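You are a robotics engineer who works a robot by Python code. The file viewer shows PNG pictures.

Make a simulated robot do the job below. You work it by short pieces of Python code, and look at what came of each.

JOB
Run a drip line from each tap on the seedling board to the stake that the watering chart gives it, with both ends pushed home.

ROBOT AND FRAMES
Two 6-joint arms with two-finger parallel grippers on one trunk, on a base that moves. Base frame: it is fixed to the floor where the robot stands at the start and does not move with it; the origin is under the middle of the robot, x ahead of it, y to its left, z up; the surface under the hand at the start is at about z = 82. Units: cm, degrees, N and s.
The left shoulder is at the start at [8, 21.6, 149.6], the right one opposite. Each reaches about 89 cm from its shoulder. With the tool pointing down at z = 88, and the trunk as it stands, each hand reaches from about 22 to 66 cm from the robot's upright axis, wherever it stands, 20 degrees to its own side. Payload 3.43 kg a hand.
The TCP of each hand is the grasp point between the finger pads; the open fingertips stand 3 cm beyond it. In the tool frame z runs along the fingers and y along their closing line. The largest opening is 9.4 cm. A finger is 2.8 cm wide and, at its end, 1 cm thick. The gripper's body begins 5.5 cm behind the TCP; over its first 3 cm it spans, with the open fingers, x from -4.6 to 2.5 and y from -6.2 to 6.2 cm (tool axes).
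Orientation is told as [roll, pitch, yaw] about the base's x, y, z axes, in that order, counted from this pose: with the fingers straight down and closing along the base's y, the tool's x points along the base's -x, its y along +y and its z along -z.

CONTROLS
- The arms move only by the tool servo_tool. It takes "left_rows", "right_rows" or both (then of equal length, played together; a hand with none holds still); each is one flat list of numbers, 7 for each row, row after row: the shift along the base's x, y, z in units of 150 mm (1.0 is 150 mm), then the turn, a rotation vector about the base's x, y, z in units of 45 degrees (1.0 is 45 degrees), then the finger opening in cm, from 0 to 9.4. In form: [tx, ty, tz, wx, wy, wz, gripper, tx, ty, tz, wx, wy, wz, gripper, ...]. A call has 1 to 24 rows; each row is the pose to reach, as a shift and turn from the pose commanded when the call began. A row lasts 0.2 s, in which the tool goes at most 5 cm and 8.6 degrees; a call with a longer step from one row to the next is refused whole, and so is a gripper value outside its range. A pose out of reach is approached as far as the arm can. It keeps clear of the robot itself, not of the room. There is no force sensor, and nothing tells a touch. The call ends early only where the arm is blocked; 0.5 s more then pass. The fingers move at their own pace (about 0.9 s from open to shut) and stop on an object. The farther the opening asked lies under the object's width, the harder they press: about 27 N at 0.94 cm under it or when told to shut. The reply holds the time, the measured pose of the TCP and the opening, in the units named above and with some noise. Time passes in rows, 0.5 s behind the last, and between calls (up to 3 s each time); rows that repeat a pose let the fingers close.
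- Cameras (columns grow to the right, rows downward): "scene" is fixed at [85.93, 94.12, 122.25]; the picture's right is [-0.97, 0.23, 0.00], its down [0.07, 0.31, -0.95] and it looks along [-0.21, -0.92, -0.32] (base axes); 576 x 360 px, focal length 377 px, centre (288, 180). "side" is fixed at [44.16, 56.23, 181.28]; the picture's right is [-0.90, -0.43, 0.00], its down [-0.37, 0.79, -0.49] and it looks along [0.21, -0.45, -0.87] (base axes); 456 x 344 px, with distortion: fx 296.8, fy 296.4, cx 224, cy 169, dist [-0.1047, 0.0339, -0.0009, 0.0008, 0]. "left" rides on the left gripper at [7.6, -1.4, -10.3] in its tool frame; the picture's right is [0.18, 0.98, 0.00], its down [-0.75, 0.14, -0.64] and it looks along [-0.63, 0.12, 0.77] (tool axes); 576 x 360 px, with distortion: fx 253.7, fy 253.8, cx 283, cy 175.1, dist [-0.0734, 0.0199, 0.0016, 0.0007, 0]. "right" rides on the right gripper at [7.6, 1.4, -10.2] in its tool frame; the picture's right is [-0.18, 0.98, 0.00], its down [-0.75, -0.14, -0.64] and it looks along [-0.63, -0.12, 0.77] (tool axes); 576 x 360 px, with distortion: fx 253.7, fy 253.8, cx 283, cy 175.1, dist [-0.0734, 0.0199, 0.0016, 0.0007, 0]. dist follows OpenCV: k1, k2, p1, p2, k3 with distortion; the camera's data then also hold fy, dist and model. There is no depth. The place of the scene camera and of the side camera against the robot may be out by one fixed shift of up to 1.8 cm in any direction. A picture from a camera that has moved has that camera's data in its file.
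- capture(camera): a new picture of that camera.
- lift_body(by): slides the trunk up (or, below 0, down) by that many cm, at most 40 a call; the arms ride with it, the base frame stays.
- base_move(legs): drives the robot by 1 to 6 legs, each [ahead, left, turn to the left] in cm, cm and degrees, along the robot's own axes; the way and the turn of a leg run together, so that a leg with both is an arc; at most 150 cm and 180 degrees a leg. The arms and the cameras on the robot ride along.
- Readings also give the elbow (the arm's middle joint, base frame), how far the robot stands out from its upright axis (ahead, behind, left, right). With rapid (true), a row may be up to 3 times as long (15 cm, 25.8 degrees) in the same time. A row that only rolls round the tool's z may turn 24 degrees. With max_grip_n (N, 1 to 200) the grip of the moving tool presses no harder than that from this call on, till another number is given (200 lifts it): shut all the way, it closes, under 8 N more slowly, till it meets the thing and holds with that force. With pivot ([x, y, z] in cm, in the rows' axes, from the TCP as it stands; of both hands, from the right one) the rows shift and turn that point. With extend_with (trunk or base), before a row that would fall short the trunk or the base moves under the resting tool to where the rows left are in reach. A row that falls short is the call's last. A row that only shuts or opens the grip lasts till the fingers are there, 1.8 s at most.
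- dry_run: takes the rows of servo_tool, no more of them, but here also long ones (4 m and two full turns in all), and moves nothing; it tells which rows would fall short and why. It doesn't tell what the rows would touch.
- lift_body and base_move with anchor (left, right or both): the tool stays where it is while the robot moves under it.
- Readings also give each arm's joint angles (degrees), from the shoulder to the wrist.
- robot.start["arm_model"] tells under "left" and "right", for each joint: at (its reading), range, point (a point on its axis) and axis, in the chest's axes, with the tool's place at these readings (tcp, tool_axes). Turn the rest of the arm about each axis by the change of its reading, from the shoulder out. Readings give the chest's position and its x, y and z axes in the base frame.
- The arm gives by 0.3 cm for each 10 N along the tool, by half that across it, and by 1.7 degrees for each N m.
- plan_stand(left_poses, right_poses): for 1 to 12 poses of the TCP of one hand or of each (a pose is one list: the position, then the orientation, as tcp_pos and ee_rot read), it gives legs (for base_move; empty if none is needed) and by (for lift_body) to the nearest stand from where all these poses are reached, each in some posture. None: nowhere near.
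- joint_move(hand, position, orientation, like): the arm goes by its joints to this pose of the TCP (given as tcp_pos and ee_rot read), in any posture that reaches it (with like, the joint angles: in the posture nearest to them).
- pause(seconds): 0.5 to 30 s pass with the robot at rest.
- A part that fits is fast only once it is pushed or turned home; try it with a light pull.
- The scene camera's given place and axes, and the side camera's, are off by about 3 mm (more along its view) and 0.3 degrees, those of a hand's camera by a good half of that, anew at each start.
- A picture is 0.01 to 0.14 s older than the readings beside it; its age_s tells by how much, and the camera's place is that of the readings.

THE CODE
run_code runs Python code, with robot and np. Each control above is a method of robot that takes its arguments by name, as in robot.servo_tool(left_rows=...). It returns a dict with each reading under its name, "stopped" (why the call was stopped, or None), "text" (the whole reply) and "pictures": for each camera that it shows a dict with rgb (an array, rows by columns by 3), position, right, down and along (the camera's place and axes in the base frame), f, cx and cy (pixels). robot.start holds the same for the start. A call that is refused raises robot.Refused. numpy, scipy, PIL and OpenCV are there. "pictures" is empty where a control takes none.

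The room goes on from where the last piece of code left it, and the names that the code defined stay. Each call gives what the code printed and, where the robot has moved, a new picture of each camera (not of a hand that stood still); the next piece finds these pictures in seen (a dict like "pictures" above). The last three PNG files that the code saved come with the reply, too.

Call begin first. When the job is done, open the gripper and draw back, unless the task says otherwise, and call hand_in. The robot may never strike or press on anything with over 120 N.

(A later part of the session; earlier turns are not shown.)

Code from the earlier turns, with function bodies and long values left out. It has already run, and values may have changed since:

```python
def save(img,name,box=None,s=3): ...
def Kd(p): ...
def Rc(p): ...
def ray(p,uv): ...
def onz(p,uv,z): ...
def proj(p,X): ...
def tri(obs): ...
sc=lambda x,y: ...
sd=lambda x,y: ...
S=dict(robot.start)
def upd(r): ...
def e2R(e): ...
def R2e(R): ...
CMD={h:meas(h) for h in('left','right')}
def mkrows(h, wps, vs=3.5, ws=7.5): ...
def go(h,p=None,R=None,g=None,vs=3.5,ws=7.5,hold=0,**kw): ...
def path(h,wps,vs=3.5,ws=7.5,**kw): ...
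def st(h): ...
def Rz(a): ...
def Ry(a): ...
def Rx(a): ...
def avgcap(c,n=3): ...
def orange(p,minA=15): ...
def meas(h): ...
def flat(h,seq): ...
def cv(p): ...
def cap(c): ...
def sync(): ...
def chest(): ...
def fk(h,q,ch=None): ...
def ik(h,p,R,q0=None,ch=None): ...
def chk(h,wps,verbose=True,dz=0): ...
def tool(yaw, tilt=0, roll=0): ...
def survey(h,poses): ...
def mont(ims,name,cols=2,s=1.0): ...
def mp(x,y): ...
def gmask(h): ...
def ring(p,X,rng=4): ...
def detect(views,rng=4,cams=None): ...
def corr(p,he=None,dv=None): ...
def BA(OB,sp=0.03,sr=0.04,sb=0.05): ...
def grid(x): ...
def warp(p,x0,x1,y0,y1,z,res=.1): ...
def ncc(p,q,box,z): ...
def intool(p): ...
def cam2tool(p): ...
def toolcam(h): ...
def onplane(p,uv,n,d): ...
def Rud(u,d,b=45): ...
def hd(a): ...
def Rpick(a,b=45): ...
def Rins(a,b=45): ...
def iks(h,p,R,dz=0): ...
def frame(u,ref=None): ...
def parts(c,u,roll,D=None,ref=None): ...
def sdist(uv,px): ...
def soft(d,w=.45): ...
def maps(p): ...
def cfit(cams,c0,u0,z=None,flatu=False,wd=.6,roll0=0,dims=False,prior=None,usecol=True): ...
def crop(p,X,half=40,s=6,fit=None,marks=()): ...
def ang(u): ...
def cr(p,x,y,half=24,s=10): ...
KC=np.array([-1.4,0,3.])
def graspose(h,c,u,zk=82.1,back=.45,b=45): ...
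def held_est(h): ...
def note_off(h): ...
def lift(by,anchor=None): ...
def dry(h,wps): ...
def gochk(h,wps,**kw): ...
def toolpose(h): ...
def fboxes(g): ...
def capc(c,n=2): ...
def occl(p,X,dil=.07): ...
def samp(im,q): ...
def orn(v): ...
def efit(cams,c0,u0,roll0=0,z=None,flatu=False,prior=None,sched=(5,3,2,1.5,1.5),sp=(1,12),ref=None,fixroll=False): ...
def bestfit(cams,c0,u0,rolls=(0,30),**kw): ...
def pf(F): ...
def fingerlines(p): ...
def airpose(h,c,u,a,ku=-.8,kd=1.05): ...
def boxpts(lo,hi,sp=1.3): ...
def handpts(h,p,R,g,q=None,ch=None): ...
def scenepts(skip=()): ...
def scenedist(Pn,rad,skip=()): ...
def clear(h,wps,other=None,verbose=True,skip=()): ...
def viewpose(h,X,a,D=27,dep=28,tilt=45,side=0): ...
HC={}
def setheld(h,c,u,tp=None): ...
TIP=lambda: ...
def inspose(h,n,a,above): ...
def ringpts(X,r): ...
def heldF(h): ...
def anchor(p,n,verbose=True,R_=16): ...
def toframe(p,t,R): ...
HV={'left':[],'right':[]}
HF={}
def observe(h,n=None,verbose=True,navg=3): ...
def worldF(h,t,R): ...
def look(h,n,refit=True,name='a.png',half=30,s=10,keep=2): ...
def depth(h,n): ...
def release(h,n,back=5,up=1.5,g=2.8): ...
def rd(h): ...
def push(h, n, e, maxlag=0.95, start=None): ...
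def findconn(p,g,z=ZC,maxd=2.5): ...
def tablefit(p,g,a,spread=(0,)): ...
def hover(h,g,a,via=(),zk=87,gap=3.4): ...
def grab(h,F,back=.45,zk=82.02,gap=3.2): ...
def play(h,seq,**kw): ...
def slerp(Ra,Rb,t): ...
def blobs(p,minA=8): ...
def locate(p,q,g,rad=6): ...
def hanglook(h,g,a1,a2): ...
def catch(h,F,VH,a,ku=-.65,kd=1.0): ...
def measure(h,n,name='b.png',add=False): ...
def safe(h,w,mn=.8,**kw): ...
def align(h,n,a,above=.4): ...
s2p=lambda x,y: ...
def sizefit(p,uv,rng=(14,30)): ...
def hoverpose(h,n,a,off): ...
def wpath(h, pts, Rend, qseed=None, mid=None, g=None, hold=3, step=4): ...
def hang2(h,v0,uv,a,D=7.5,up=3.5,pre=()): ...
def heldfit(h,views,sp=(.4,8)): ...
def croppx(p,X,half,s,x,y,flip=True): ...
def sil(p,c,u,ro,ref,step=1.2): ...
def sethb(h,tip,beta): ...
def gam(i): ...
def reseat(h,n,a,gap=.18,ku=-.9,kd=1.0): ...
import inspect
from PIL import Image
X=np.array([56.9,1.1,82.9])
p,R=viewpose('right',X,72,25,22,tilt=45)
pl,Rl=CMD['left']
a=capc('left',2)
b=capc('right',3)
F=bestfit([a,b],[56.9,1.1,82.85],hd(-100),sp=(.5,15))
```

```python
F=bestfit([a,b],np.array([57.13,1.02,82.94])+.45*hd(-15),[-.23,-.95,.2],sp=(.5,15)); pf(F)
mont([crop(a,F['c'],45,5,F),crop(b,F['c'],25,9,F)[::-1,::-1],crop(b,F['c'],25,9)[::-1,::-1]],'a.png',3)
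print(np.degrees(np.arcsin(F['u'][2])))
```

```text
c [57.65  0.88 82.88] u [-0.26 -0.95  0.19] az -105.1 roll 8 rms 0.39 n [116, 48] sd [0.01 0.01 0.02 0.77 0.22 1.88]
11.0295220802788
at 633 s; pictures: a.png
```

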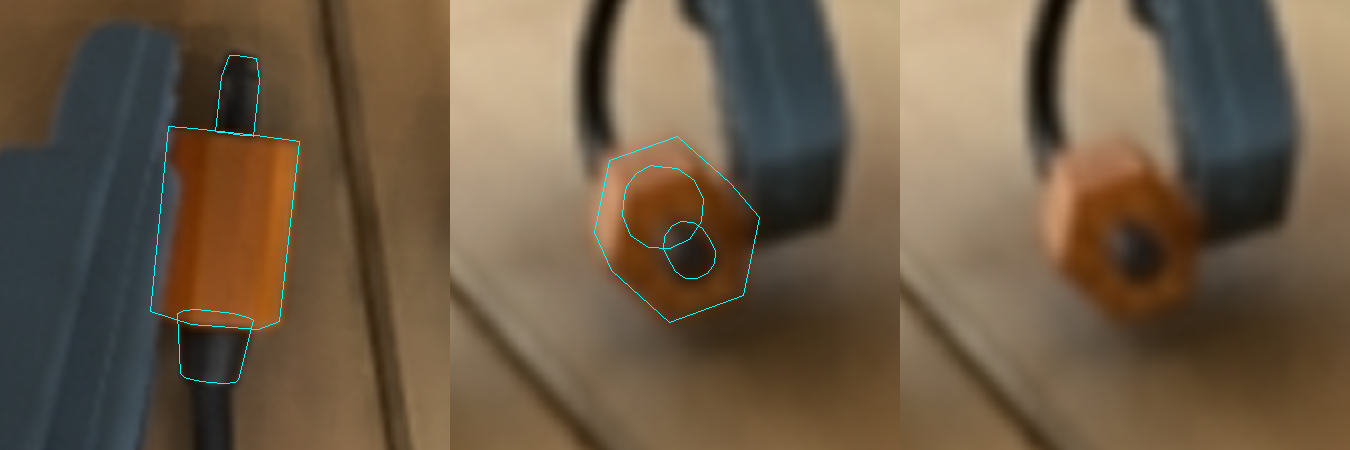

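```python
c=F['c'].copy(); cc=c-.45*hd(-15)
p,R=graspose('left',cc,hd(-105),82.25,.38,33)
w=[(p,R,2.8,2)]; chk('left',w); clear('left',w); print(dry('left',w)['text'][:200])
print(CMD['left'][0],p)
```

```text
chk left n 4 worst margin 44.2 (1, array([-21.,  14.,   0.,  46.,  63., -70.,  67.])) end q [-21.  14.   0.  46.  63. -70.  67.] elbow z 114.4 jump 11
clear left 5 {'sock': (4.4, 2), 'table': (0.4, 2), 'board': (0.6, 2), 'chart': (27.2, 2), 'hand': (7.8, 0)}
every row is in reach
[56.96  2.28 85.46] [57.77  3.01 84.85]
at 633 s; pictures: scene, side
```

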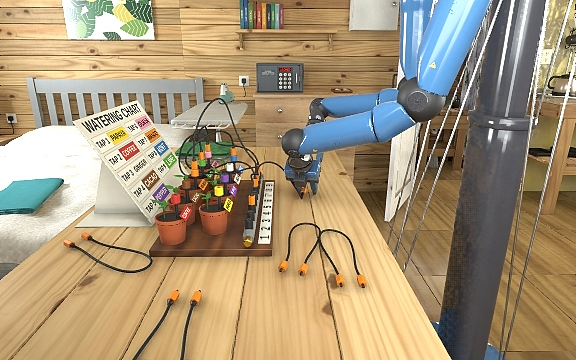

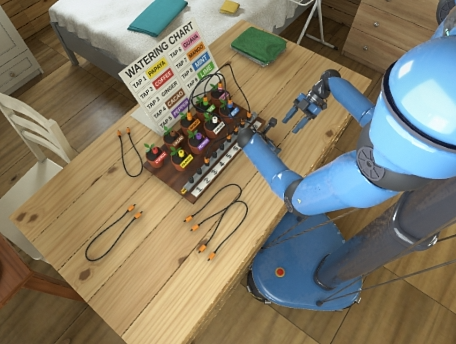

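```python
cc=c-1.15*hd(-15)
p0,R0_=CMD['left']
p,R=graspose('left',cc+[-2,.3,0],hd(-102),82.25,.38,35)
w=[(p0+[0,0,-.15],R0_,2.2,1),(p0+[-2,.3,-.15],R0_,None,1),(p,R,None,3)]; clear('left',w); gochk('left',w,vs=.6,ws=3); note_off('left')
a=capc('left',2); b=capc('right',3)
t,R=a['hands']['left'][:2]; g0=t+R@np.array([-.45,0,2.8])+.4*hd(-12)
F=bestfit([a,b],g0,[-.2,-.96,.2],sp=(.5,15)); pf(F)
mont([crop(a,F['c'],45,5,F),crop(b,F['c'],25,9,F)[::-1,::-1],crop(b,F['c'],75,3)[::-1,::-1]],'a.png',3)
print(R.T@(F['c']-t),R.T@F['u'])
```

```text
clear left 10 {'sock': (4.8, 0), 'table': (0.4, 4), 'board': (3.1, 0), 'chart': (28.8, 0), 'hand': (7.6, 2)}
c [54.93  2.61 83.04] u [-0.19 -0.96  0.2 ] az -100.9 roll 17 rms 0.37 n [20, 28] sd [0.06 0.3  0.1  2.22 1.34 2.97]
[-1.18 -0.11  1.88] [ 0.73 -0.01  0.68]
at 636 s; pictures: scene, left, side, a.png
```

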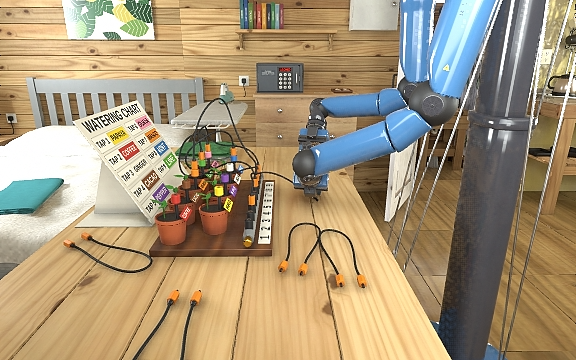

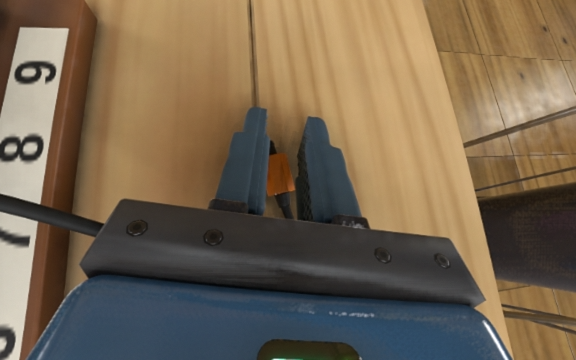

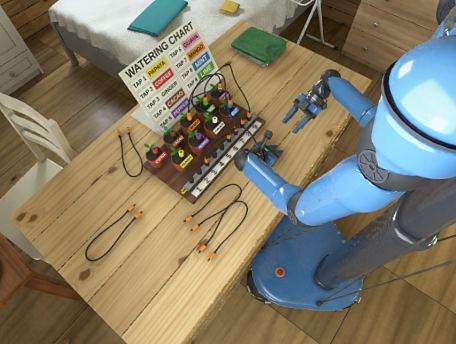

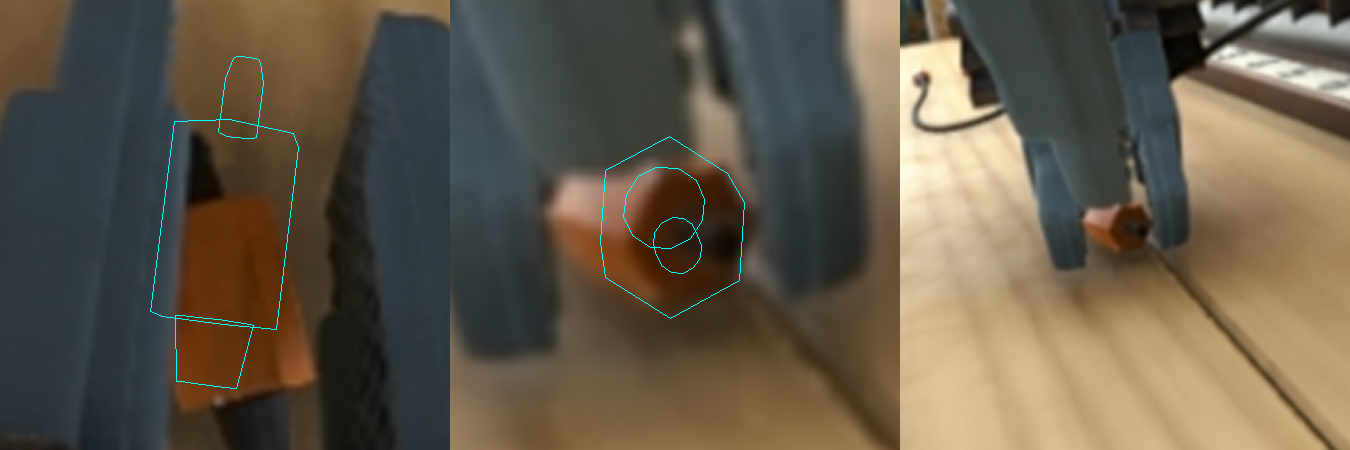

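```python
F=bestfit([a,b],F['c']+1.0*hd(78)+[0,0,-.15],hd(-82)+[0,0,.15],sp=(.5,15)); pf(F)
mont([crop(a,F['c'],45,5,F),crop(b,F['c'],25,9,F)[::-1,::-1],crop(b,F['c'],75,3)[::-1,::-1]],'a.png',3)
print(R.T@(F['c']-t),R.T@F['u'])
```

```text
c [54.94  3.47 82.78] u [ 0.14 -0.98  0.1 ] az -81.7 roll -10 rms 0.54 n [117, 29] sd [0.01 0.01 0.02 0.83 0.32 3.64]
[-1.88  0.05  1.34] [ 0.63 -0.34  0.7 ]
at 636 s; pictures: a.png
```

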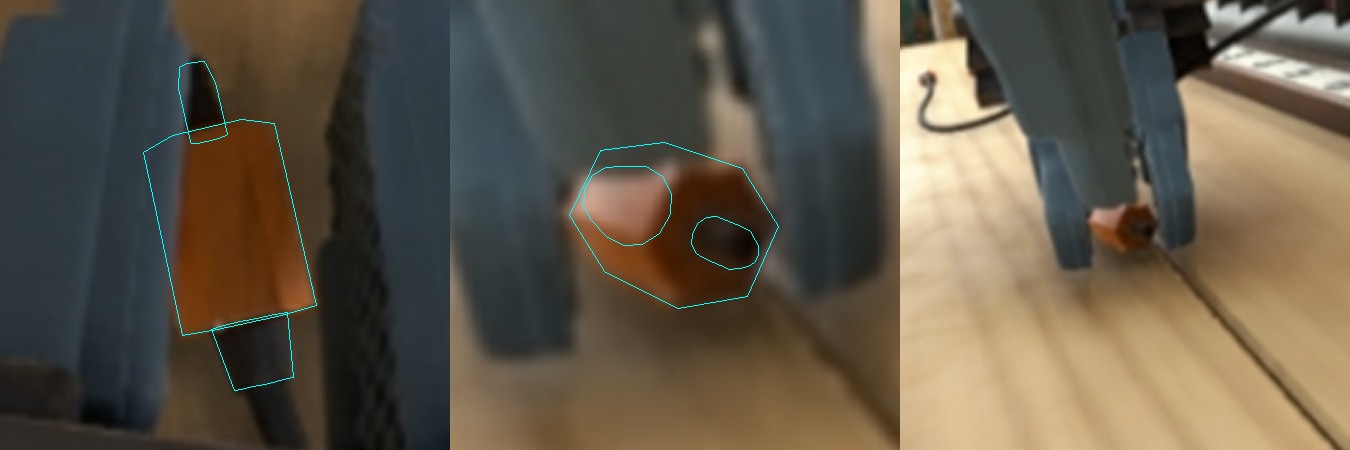

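```python
p,R=graspose('left',F['c'],hd(-84),82.25,.4,38)
w=[(CMD['left'][0],CMD['left'][1],3.2,1),(p,R,None,3)]; clear('left',w); gochk('left',w,vs=.6,ws=3); note_off('left')
go('right',CMD['right'][0]+[-1.2,.4,0],g=7,hold=2)
a=capc('left',2); b=capc('right',3)
F=bestfit([a,b],F['c'],F['u'],sp=(.5,15)); pf(F)
t,R=a['hands']['left'][:2]
mont([crop(a,F['c'],45,5,F),crop(b,F['c'],25,9,F)[::-1,::-1],crop(b,F['c'],75,3)[::-1,::-1]],'a.png',3)
print(R.T@(F['c']-t),R.T@F['u'])
```

```text
clear left 8 {'sock': (7.5, 0), 'table': (0.4, 2), 'board': (3.6, 0), 'chart': (30.6, 0), 'hand': (7.9, 0)}
c [55.14  3.26 82.97] u [-0.07 -1.    0.01] az -93.8 roll -10 rms 0.48 n [36, 31] sd [0.01 0.04 0.03 2.2  0.95 1.97]
[-0.41 -0.22  2.99] [0.62 0.18 0.77]
at 640 s; pictures: scene, right, left, side, a.png
```

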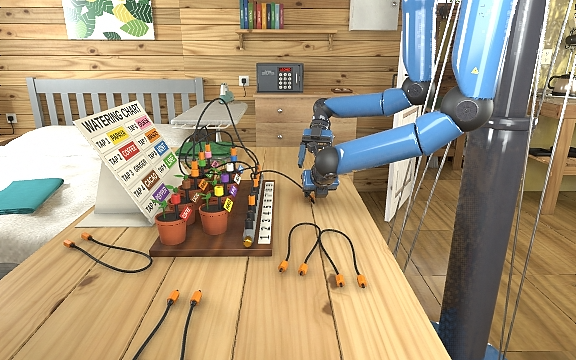

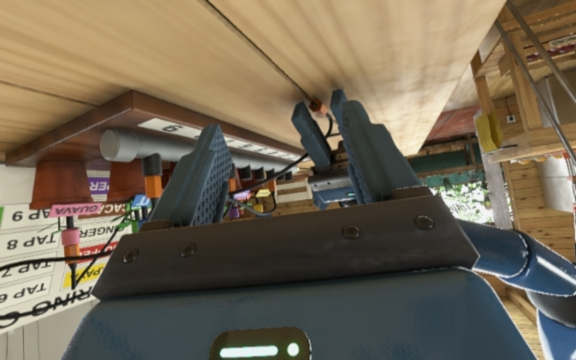

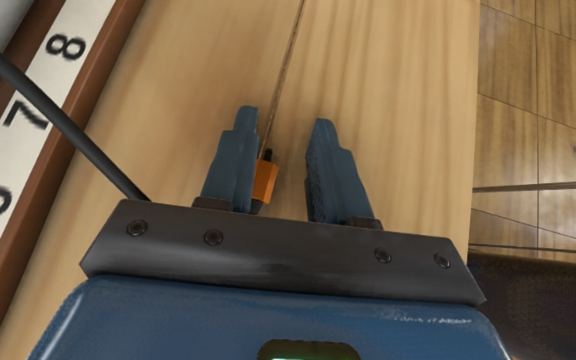

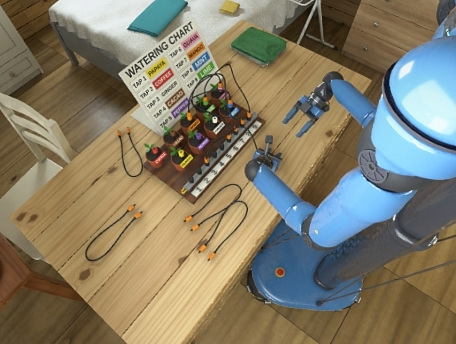

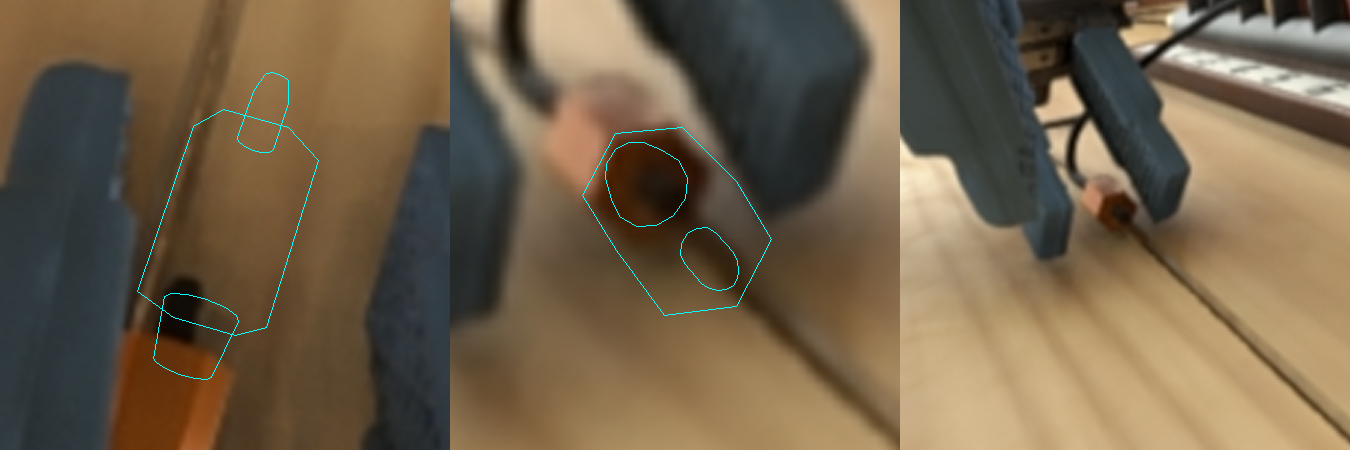

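```python
p0,R0_=CMD['left']
go('left',p0+[0,0,5],g=4.5,vs=1,hold=4); note_off('left')
a=capc('left',2); b=capc('right',3)
L=locate(a,b,np.array([55,5.8,82.8])); print(L)
F=min([bestfit([a,b],L[0][1],hd(az)+[0,0,.1],sp=(.5,15)) for az in(-110,-95,-80)],key=lambda F:F['rms']/sum(F['n'])); pf(F)
mont([crop(a,F['c'],45,5,F),crop(b,F['c'],25,9,F)[::-1,::-1],crop(b,F['c'],75,3)[::-1,::-1]],'a.png',3)
```

```text
[]
Traceback (most recent call last):
  File "code131", line 5, in <module>
    F=min([bestfit([a,b],L[0][1],hd(az)+[0,0,.1],sp=(.5,15)) for az in(-110,-95,-80)],key=lambda F:F['rms']/sum(F['n'])); pf(F)
                         ~^^^
IndexError: list index out of range
at 642 s; pictures: scene, left, side
```

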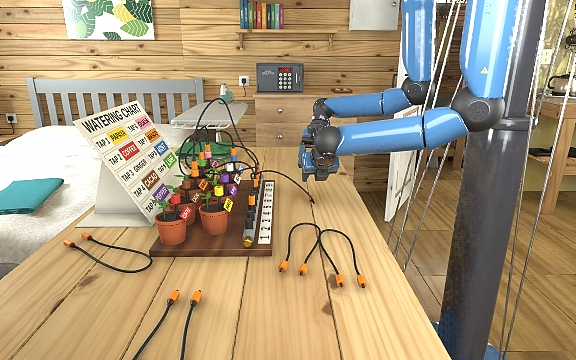

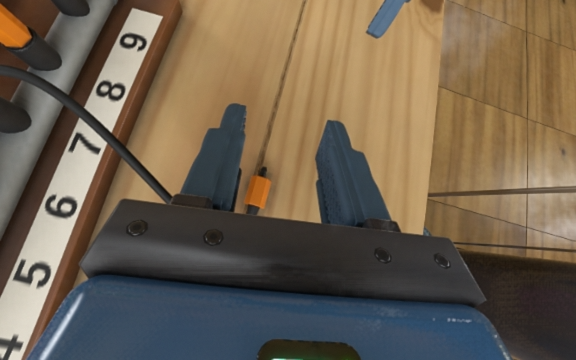

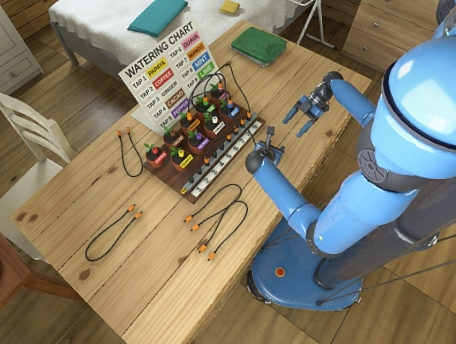

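```python
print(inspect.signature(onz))
g0=onz(a,(258,191),82.75) if True else None
print(g0)
F=min([bestfit([a,b],g0,hd(az)+[0,0,.05],sp=(.5,15)) for az in(-110,-95,-80)],key=lambda F:F['rms']/sum(F['n'])); pf(F)
s=capc('scene',3)
mont([crop(a,F['c'],45,5,F),crop(b,F['c'],25,9,F)[::-1,::-1],crop(b,F['c'],75,3)[::-1,::-1],crop(s,F['c']+[6,0,3],56,4)],'a.png',4)
```

```text
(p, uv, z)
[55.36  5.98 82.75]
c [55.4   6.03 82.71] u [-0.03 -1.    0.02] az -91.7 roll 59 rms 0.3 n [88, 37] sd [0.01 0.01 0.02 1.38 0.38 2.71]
at 642 s; pictures: a.png
```

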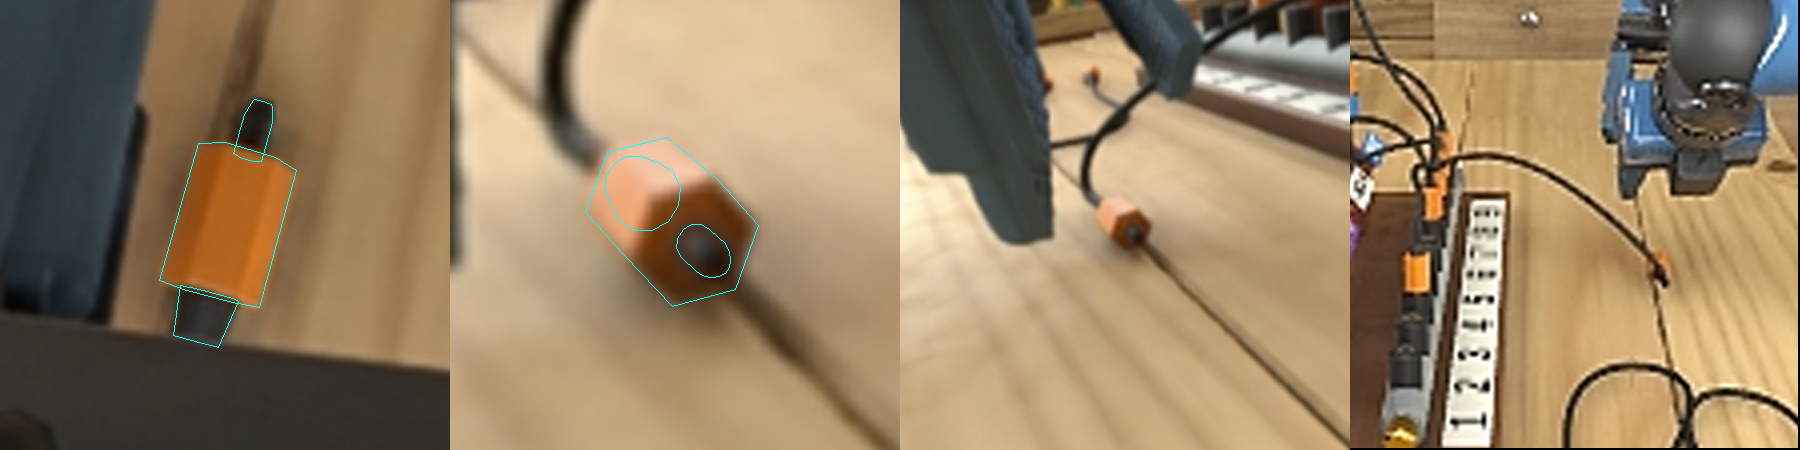

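```python
p,R=graspose('left',F['c'],F['u'],82.05,.42,40)
w=[(p+[0,0,5.2],R,3.0,1),(p,R,None,3)]; clear('left',w); gochk('left',w,vs=1.2,ws=4); note_off('left')
a=capc('left',2); b=capc('right',3)
F=bestfit([a,b],F['c'],F['u'],sp=(.5,15)); pf(F)
t,R=a['hands']['left'][:2]
mont([crop(a,F['c'],45,5,F),crop(b,F['c'],25,9,F)[::-1,::-1],crop(b,F['c'],75,3)[::-1,::-1]],'a.png',3)
print(R.T@(F['c']-t),R.T@F['u'])
```

```text
clear left 9 {'sock': (9.0, 5), 'table': (0.2, 5), 'board': (4.3, 5), 'chart': (31.8, 5), 'hand': (8.6, 0)}
c [55.78  6.26 82.74] u [ 0.   -0.97  0.26] az -89.9 roll -7 rms 0.47 n [139, 43] sd [0.   0.01 0.02 0.89 0.25 2.82]
[-0.72 -0.31  2.78] [ 0.82 -0.02  0.57]
at 644 s; pictures: scene, left, side, a.png
```

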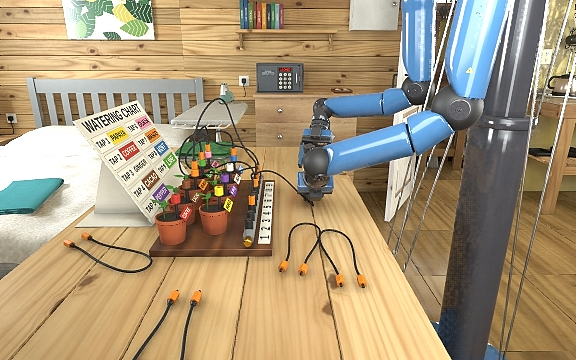

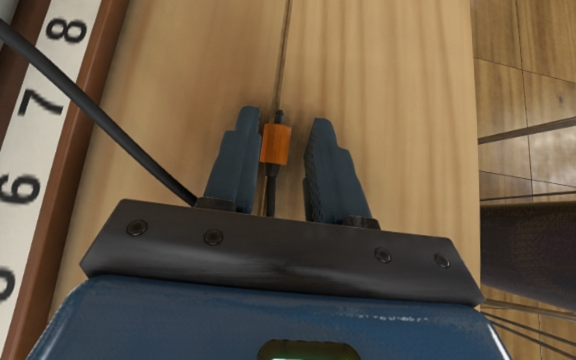

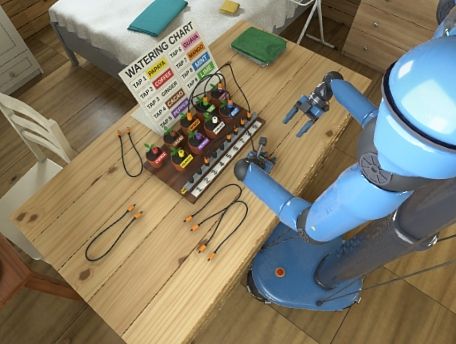

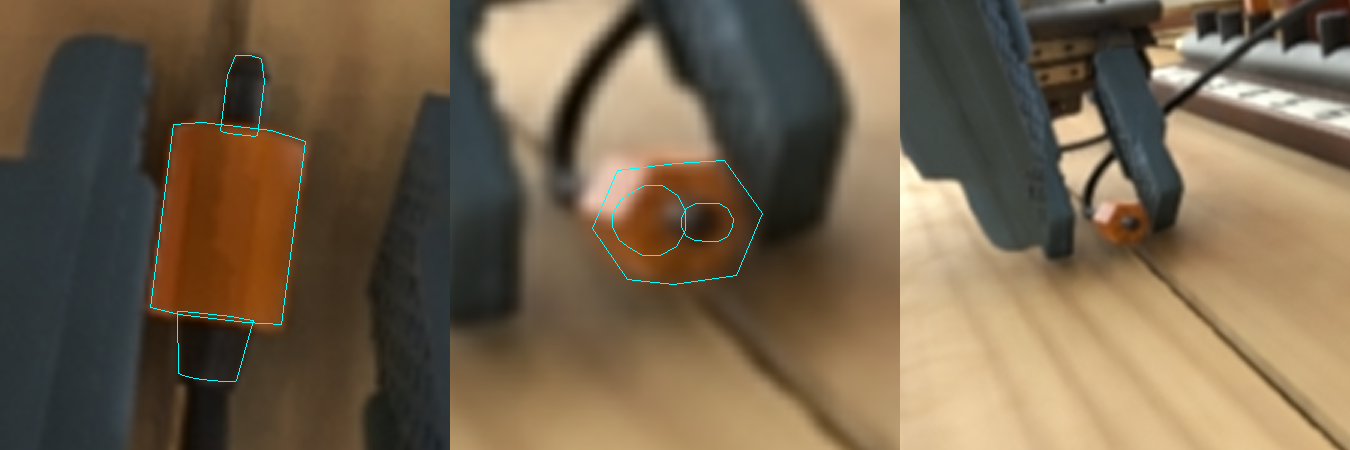

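```python
p,R=graspose('left',F['c'],F['u'],82.0,.55,34)
w=[(p,R,2.6,3)]; clear('left',w); gochk('left',w,vs=.6,ws=2); note_off('left')
a=capc('left',2); b=capc('right',3)
F=bestfit([a,b],F['c'],F['u'],sp=(.5,15)); pf(F)
t,R=a['hands']['left'][:2]
mont([crop(a,F['c'],45,5,F),crop(b,F['c'],25,9,F)[::-1,::-1],crop(b,F['c'],75,3)[::-1,::-1]],'a.png',3)
u=R.T@F['u']; print(R.T@(F['c']-t),u,np.degrees(np.arctan2(u[0],u[2])))
```

```text
clear left 4 {'sock': (8.9, 0), 'table': (0.2, 0), 'board': (4.0, 0), 'chart': (31.6, 0), 'hand': (11.8, 0)}
c [56.07  6.38 82.87] u [-0.01 -0.95  0.31] az -90.7 roll 28 rms 0.56 n [102, 31] sd [0.01 0.02 0.02 1.12 0.34 1.91]
[-0.41 -0.23  2.83] [0.79 0.02 0.61] 52.276244403308716
at 646 s; pictures: scene, left, side, a.png
```

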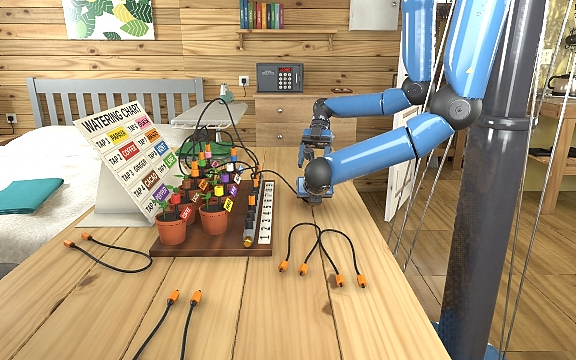

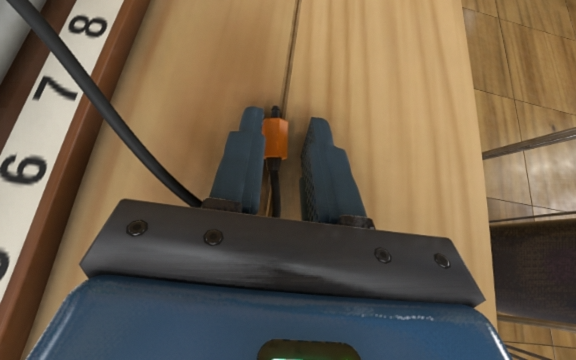

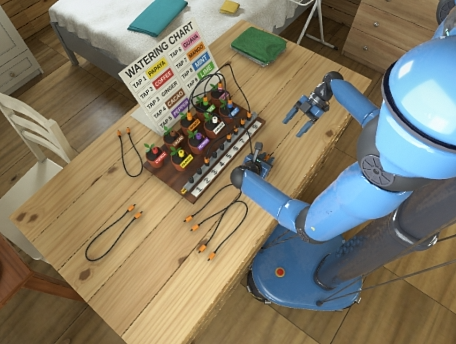

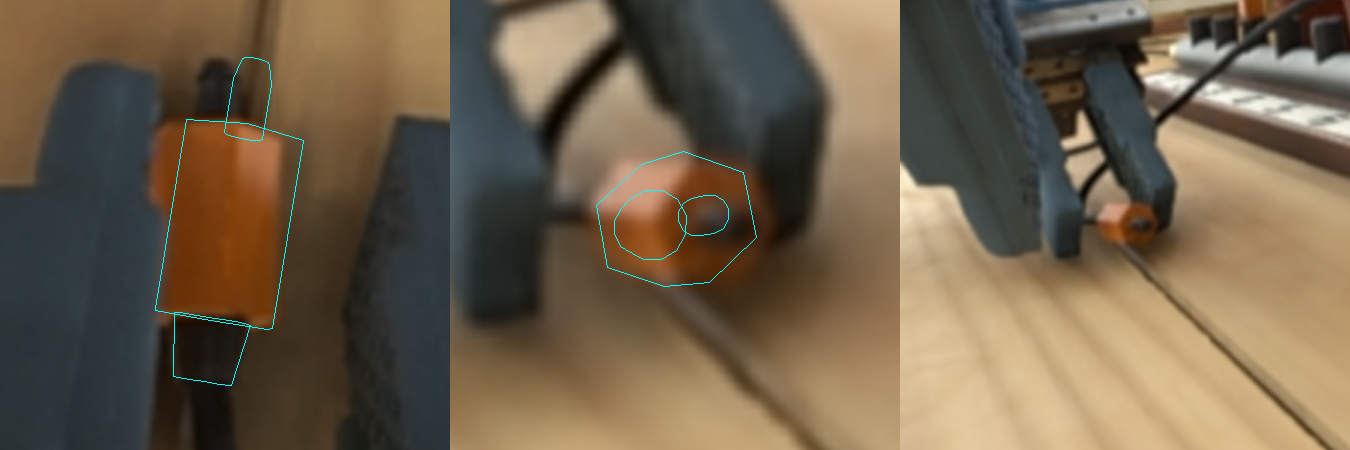

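```python
F=bestfit([a,b],F['c']+[.2,0,0],hd(-84)+[0,0,.28],sp=(.5,15)); pf(F); u=R.T@F['u']; print(R.T@(F['c']-t),u,np.degrees(np.arctan2(u[0],u[2])))
p,R=CMD['left']; go('left',p+.08*hd(90),R,hold=1)
go('left',g=0,hold=1); print(S['left_finger_gap'])
go('left',CMD['left'][0]+[0,0,4],vs=1.5,hold=2); note_off('left')
sethb('left',np.array([-.4,0,2.9])+TIP()*np.array([np.sin(.87),0,np.cos(.87)]),50)
F=measure('left',None)
```

```text
c [56.27  6.4  82.8 ] u [ 0.12 -0.97  0.2 ] az -83.2 roll -12 rms 0.44 n [95, 39] sd [0.01 0.01 0.02 1.14 0.3  2.78]
[-0.47 -0.43  2.85] [ 0.71 -0.11  0.69] 45.80571054638386
1.28
held left c [-0.33  0.04  2.68] beta 51.2 uy -0.3 tip [1.24 0.03 3.94] roll 24 rms 0.44 [51, 30] [0.01 0.01 0.02 0.23 0.79 4.22]
at 648 s; pictures: scene, left, side, b.png
```

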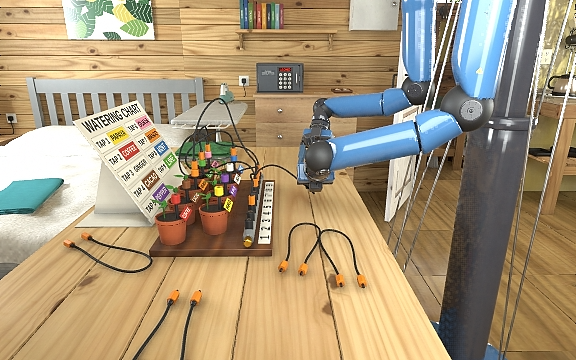

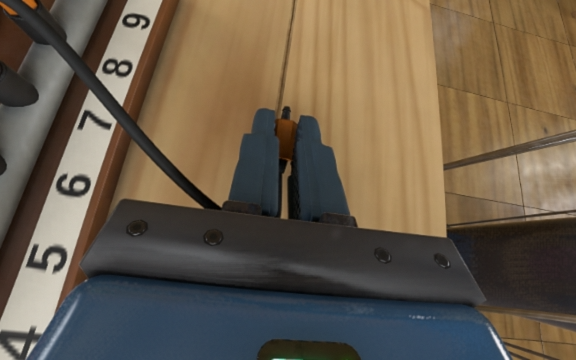

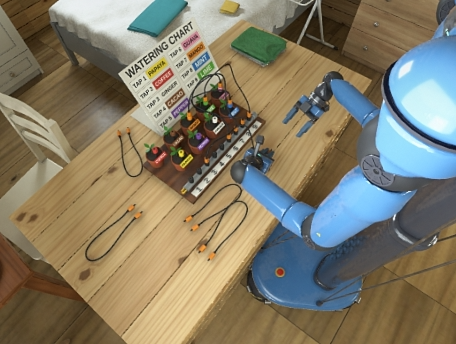

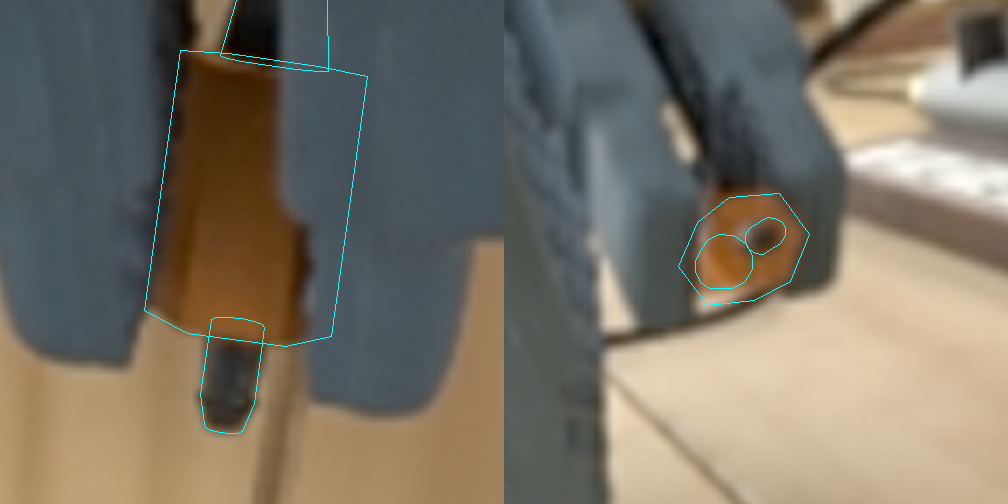

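```python
def fingermarks(g=1.3):
    M=[]
    for s_ in(1,-1):
        y0=s_*g/2; y1=s_*(g/2+1)
        M.append(np.array([[1.4,y0,3],[1.4,y1,3],[-1.4,y1,3],[-1.4,y0,3],[1.4,y0,3],[1.4,y0,1],[1.4,y1,1],[1.4,y1,3]]))
    return M
Fh=HF['left']
mont([gam(crop(v,Fh['c']+.5*Fh['u'],40,7,Fh,fingermarks()))[::-1,::-1] for v in HV['left'][-2:]],'a.png',2)
```

```text
at 648 s; pictures: a.png
```

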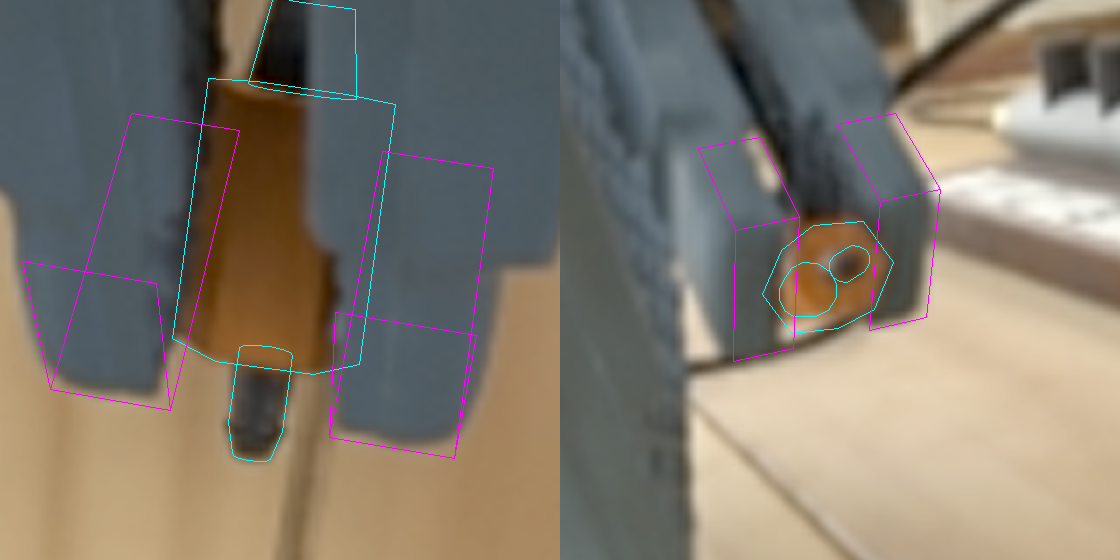

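```python
p,R=CMD['left']; go('left',p-[0,0,3.95],vs=1.2,hold=2)
go('left',g=1.9,hold=1); im=[gam(cr(capc('left',1),283,140,40,6))[::-1,::-1]]
go('left',CMD['left'][0]+.35*hd(90),hold=3); im.append(gam(cr(capc('left',1),283,140,40,6))[::-1,::-1])
go('left',g=0,hold=1); print(S['left_finger_gap']); im.append(gam(cr(capc('left',1),283,140,40,6))[::-1,::-1])
go('left',CMD['left'][0]+[0,0,4],vs=1.5,hold=2); note_off('left')
sethb('left',np.array([1.4,0,4.2]),51)
F=measure('left',None); mont(im,'a.png',3)
```

```text
1.28
held left c [-0.67  0.04  2.53] beta 47.4 uy 0.2 tip [0.81 0.05 3.9 ] roll 15 rms 0.55 [47, 28] [0.01 0.01 0.02 0.22 0.89 4.59]
at 653 s; pictures: scene, side, b.png, a.png
```

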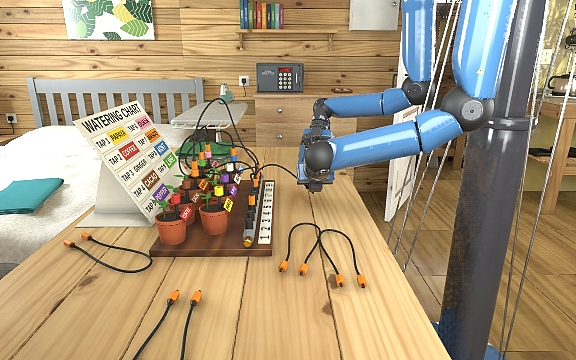

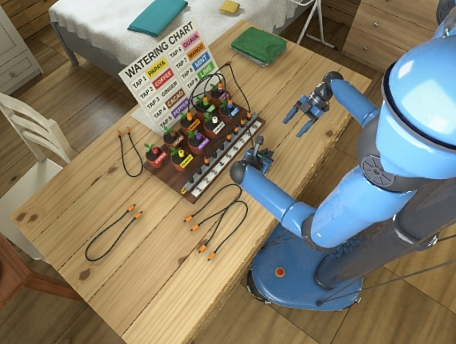

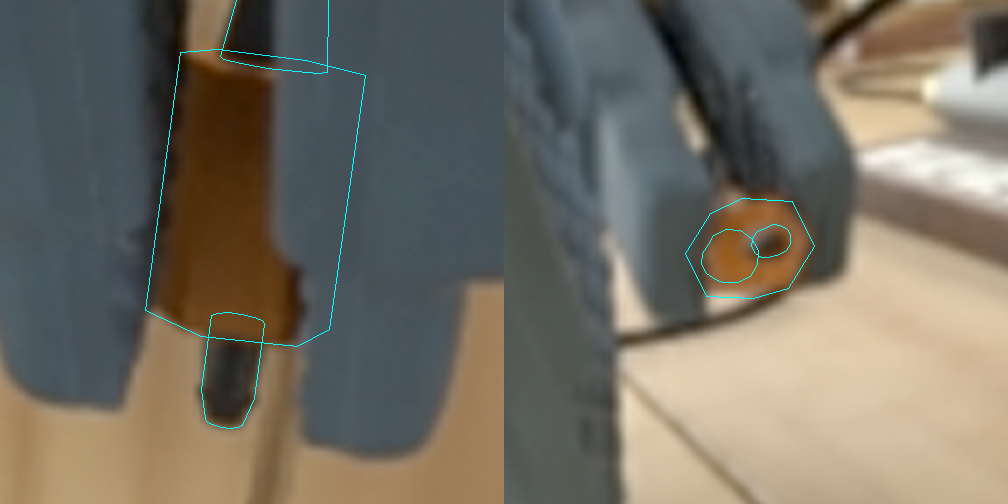

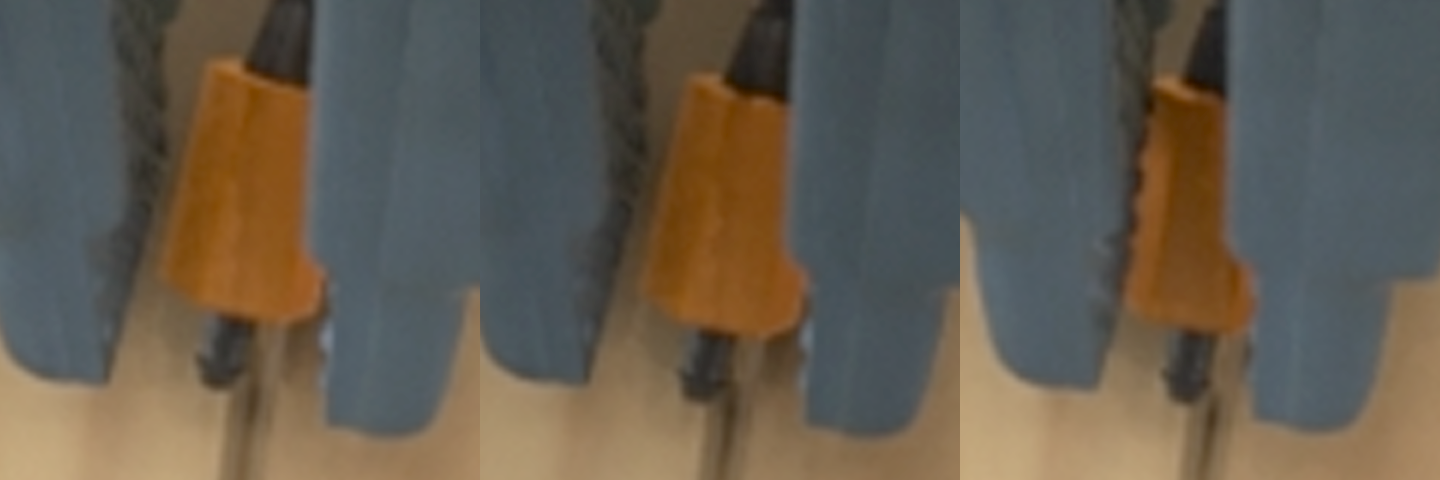

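```python
p,R=CMD['left']; go('left',p-[0,0,4.0],vs=1.2,hold=2)
t,R=toolpose('left'); c0=t+R@HC['left'][0]; u0=R@HC['left'][1]
go('left',g=1.9,hold=1); im=[]
for k in range(3):
    a=capc('left',2); b=capc('right',2); t,R=a['hands']['left'][:2]
    F=min([bestfit([a,b],c0+d*hd(90),u0,sp=(.3,8)) for d in(0,.4)],key=lambda F:F['rms']/sum(F['n'])); c0,u0=F['c'],F['u']
    cl=R.T@(c0-t); ul=R.T@u0; bk=(cl-KC)@[np.sin(np.radians(34)),0,np.cos(np.radians(34))]
    print(cl,round(np.degrees(np.arctan2(ul[0],ul[2])),1),'back',round(bk,2),F['n']); im.append(gam(crop(a,t+R@[-.4,0,2.9],40,6,F))[::-1,::-1])
    if bk>.42 or k==2: break
    go('left',CMD['left'][0]+min(.55-bk,.9)*hd(90),vs=.4,hold=3)
mont(im,'a.png',3)
```

```text
[-0.98  0.09  2.34] 49.7 back -0.31 [88, 26]
[-0.85  0.07  2.53] 49.3 back -0.08 [88, 33]
[-0.8   0.03  2.2 ] 49.3 back -0.33 [91, 30]
at 658 s; pictures: scene, left, side, a.png
```

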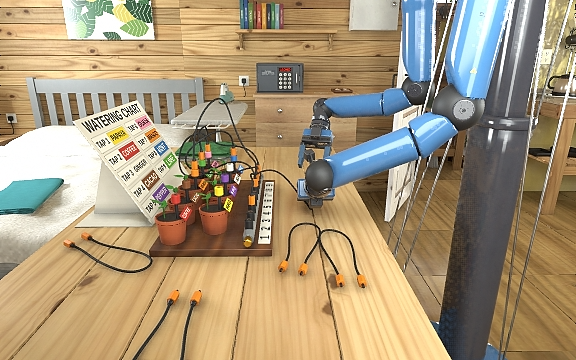

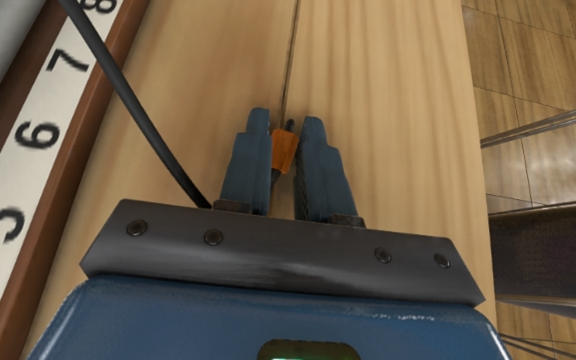

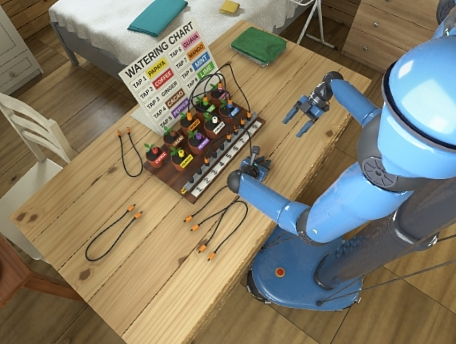

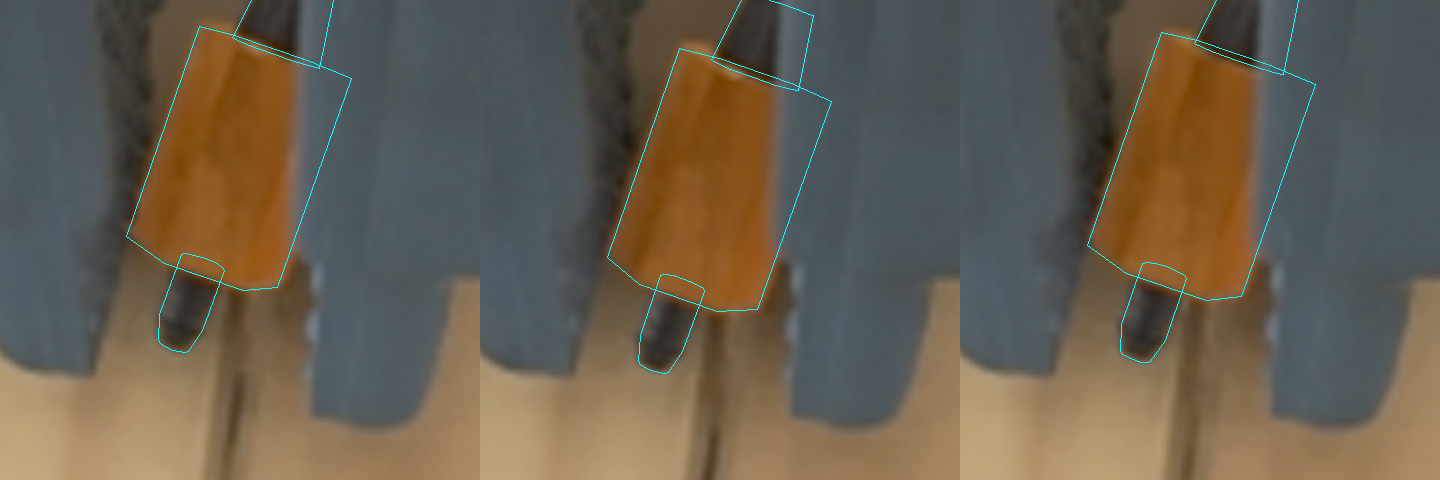

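```python
p0,R0_=CMD['left']
go('left',g=3.6,hold=1); go('left',p0+[0,0,5.5],g=4.2,vs=1,hold=4); note_off('left')
a=capc('left',2); b=capc('right',3)
g0=findconn(a,np.array([56.3,8.5,82.75])); print(g0)
F=min([bestfit([a,b],g0,hd(az)+[0,0,.05],sp=(.5,15)) for az in(-115,-100,-85)],key=lambda F:F['rms']/sum(F['n'])); pf(F)
mont([crop(a,F['c'],45,5,F),crop(b,F['c'],25,9,F)[::-1,::-1],crop(b,F['c'],75,3)[::-1,::-1]],'a.png',3)
```

```text
[56.44 10.33 82.7 ]
c [56.44 10.28 82.58] u [-0.38 -0.92  0.09] az -112.4 roll 7 rms 0.39 n [89, 38] sd [0.01 0.01 0.02 1.15 0.35 3.18]
at 661 s; pictures: scene, left, side, a.png
```

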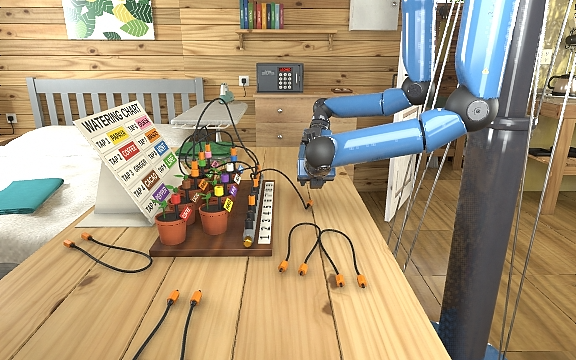

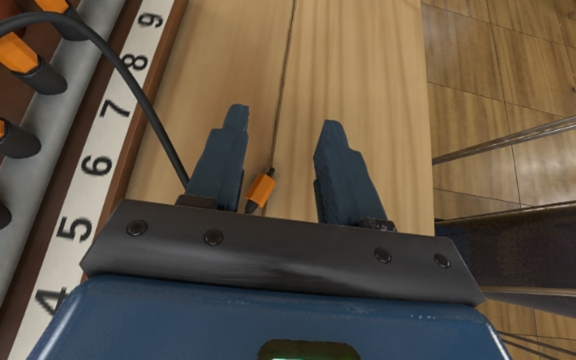

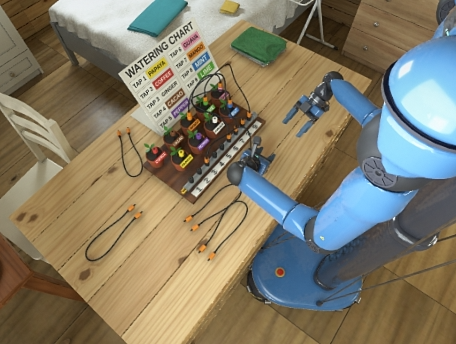

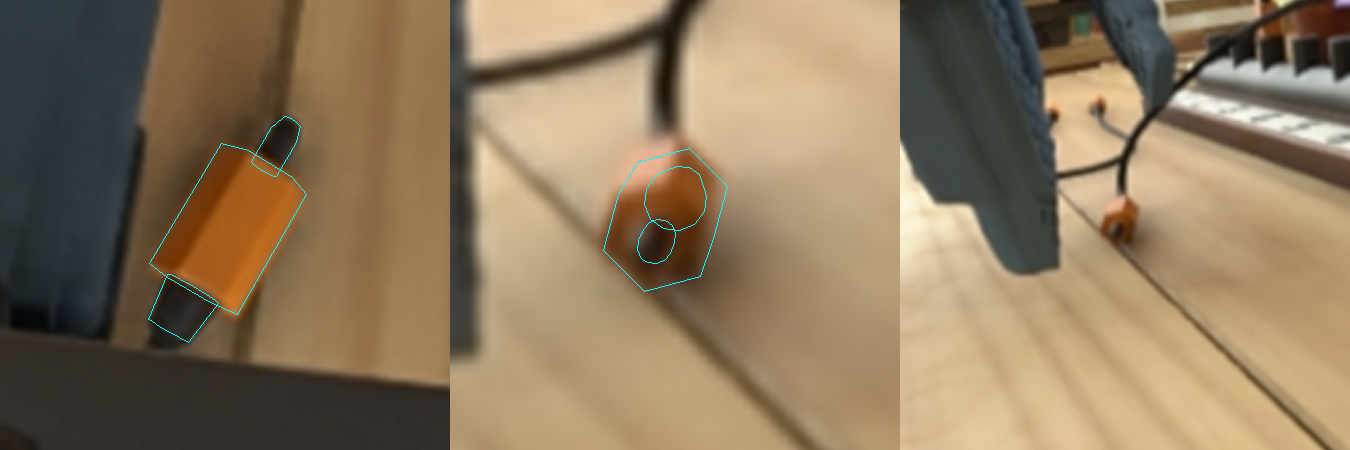

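```python
c0=F['c']*[1,1,0]+[0,0,82.75]
p,R=graspose('left',c0+[.35,0,0],hd(-98),82.0,1.0,35)
w=[(p+[0,0,5.5],R,3.4,1),(p,R,None,3)]; cl=clear('left',w); assert cl['board'][0]>1; gochk('left',w,vs=1.2,ws=4); note_off('left')
a=capc('left',2); b=capc('right',3); t,R=a['hands']['left'][:2]
F=min([bestfit([a,b],c0+[dx,dy,0],hd(az)+[0,0,.2],sp=(.5,15)) for dx,dy,az in((0,0,-105),(.4,.3,-100),(.8,.4,-92),(.3,.8,-100))],key=lambda F:F['rms']/sum(F['n'])); pf(F)
mont([crop(a,F['c'],45,5,F),crop(b,F['c'],25,9,F)[::-1,::-1],crop(b,F['c'],75,3)[::-1,::-1]],'a.png',3)
u=R.T@F['u']; print(R.T@(F['c']-t),u,np.degrees(np.arctan2(u[0],u[2])))
```

```text
clear left 9 {'sock': (6.0, 5), 'table': (0.2, 5), 'board': (1.8, 5), 'chart': (29.1, 5), 'hand': (14.0, 0)}
c [57.01 10.31 82.72] u [-0.25 -0.94  0.22] az -105.0 roll 36 rms 0.44 n [124, 32] sd [0.01 0.02 0.03 1.17 0.28 0.91]
[-0.36 -0.11  3.54] [0.74 0.13 0.66] 48.100229864415155
at 664 s; pictures: scene, left, side, a.png
```

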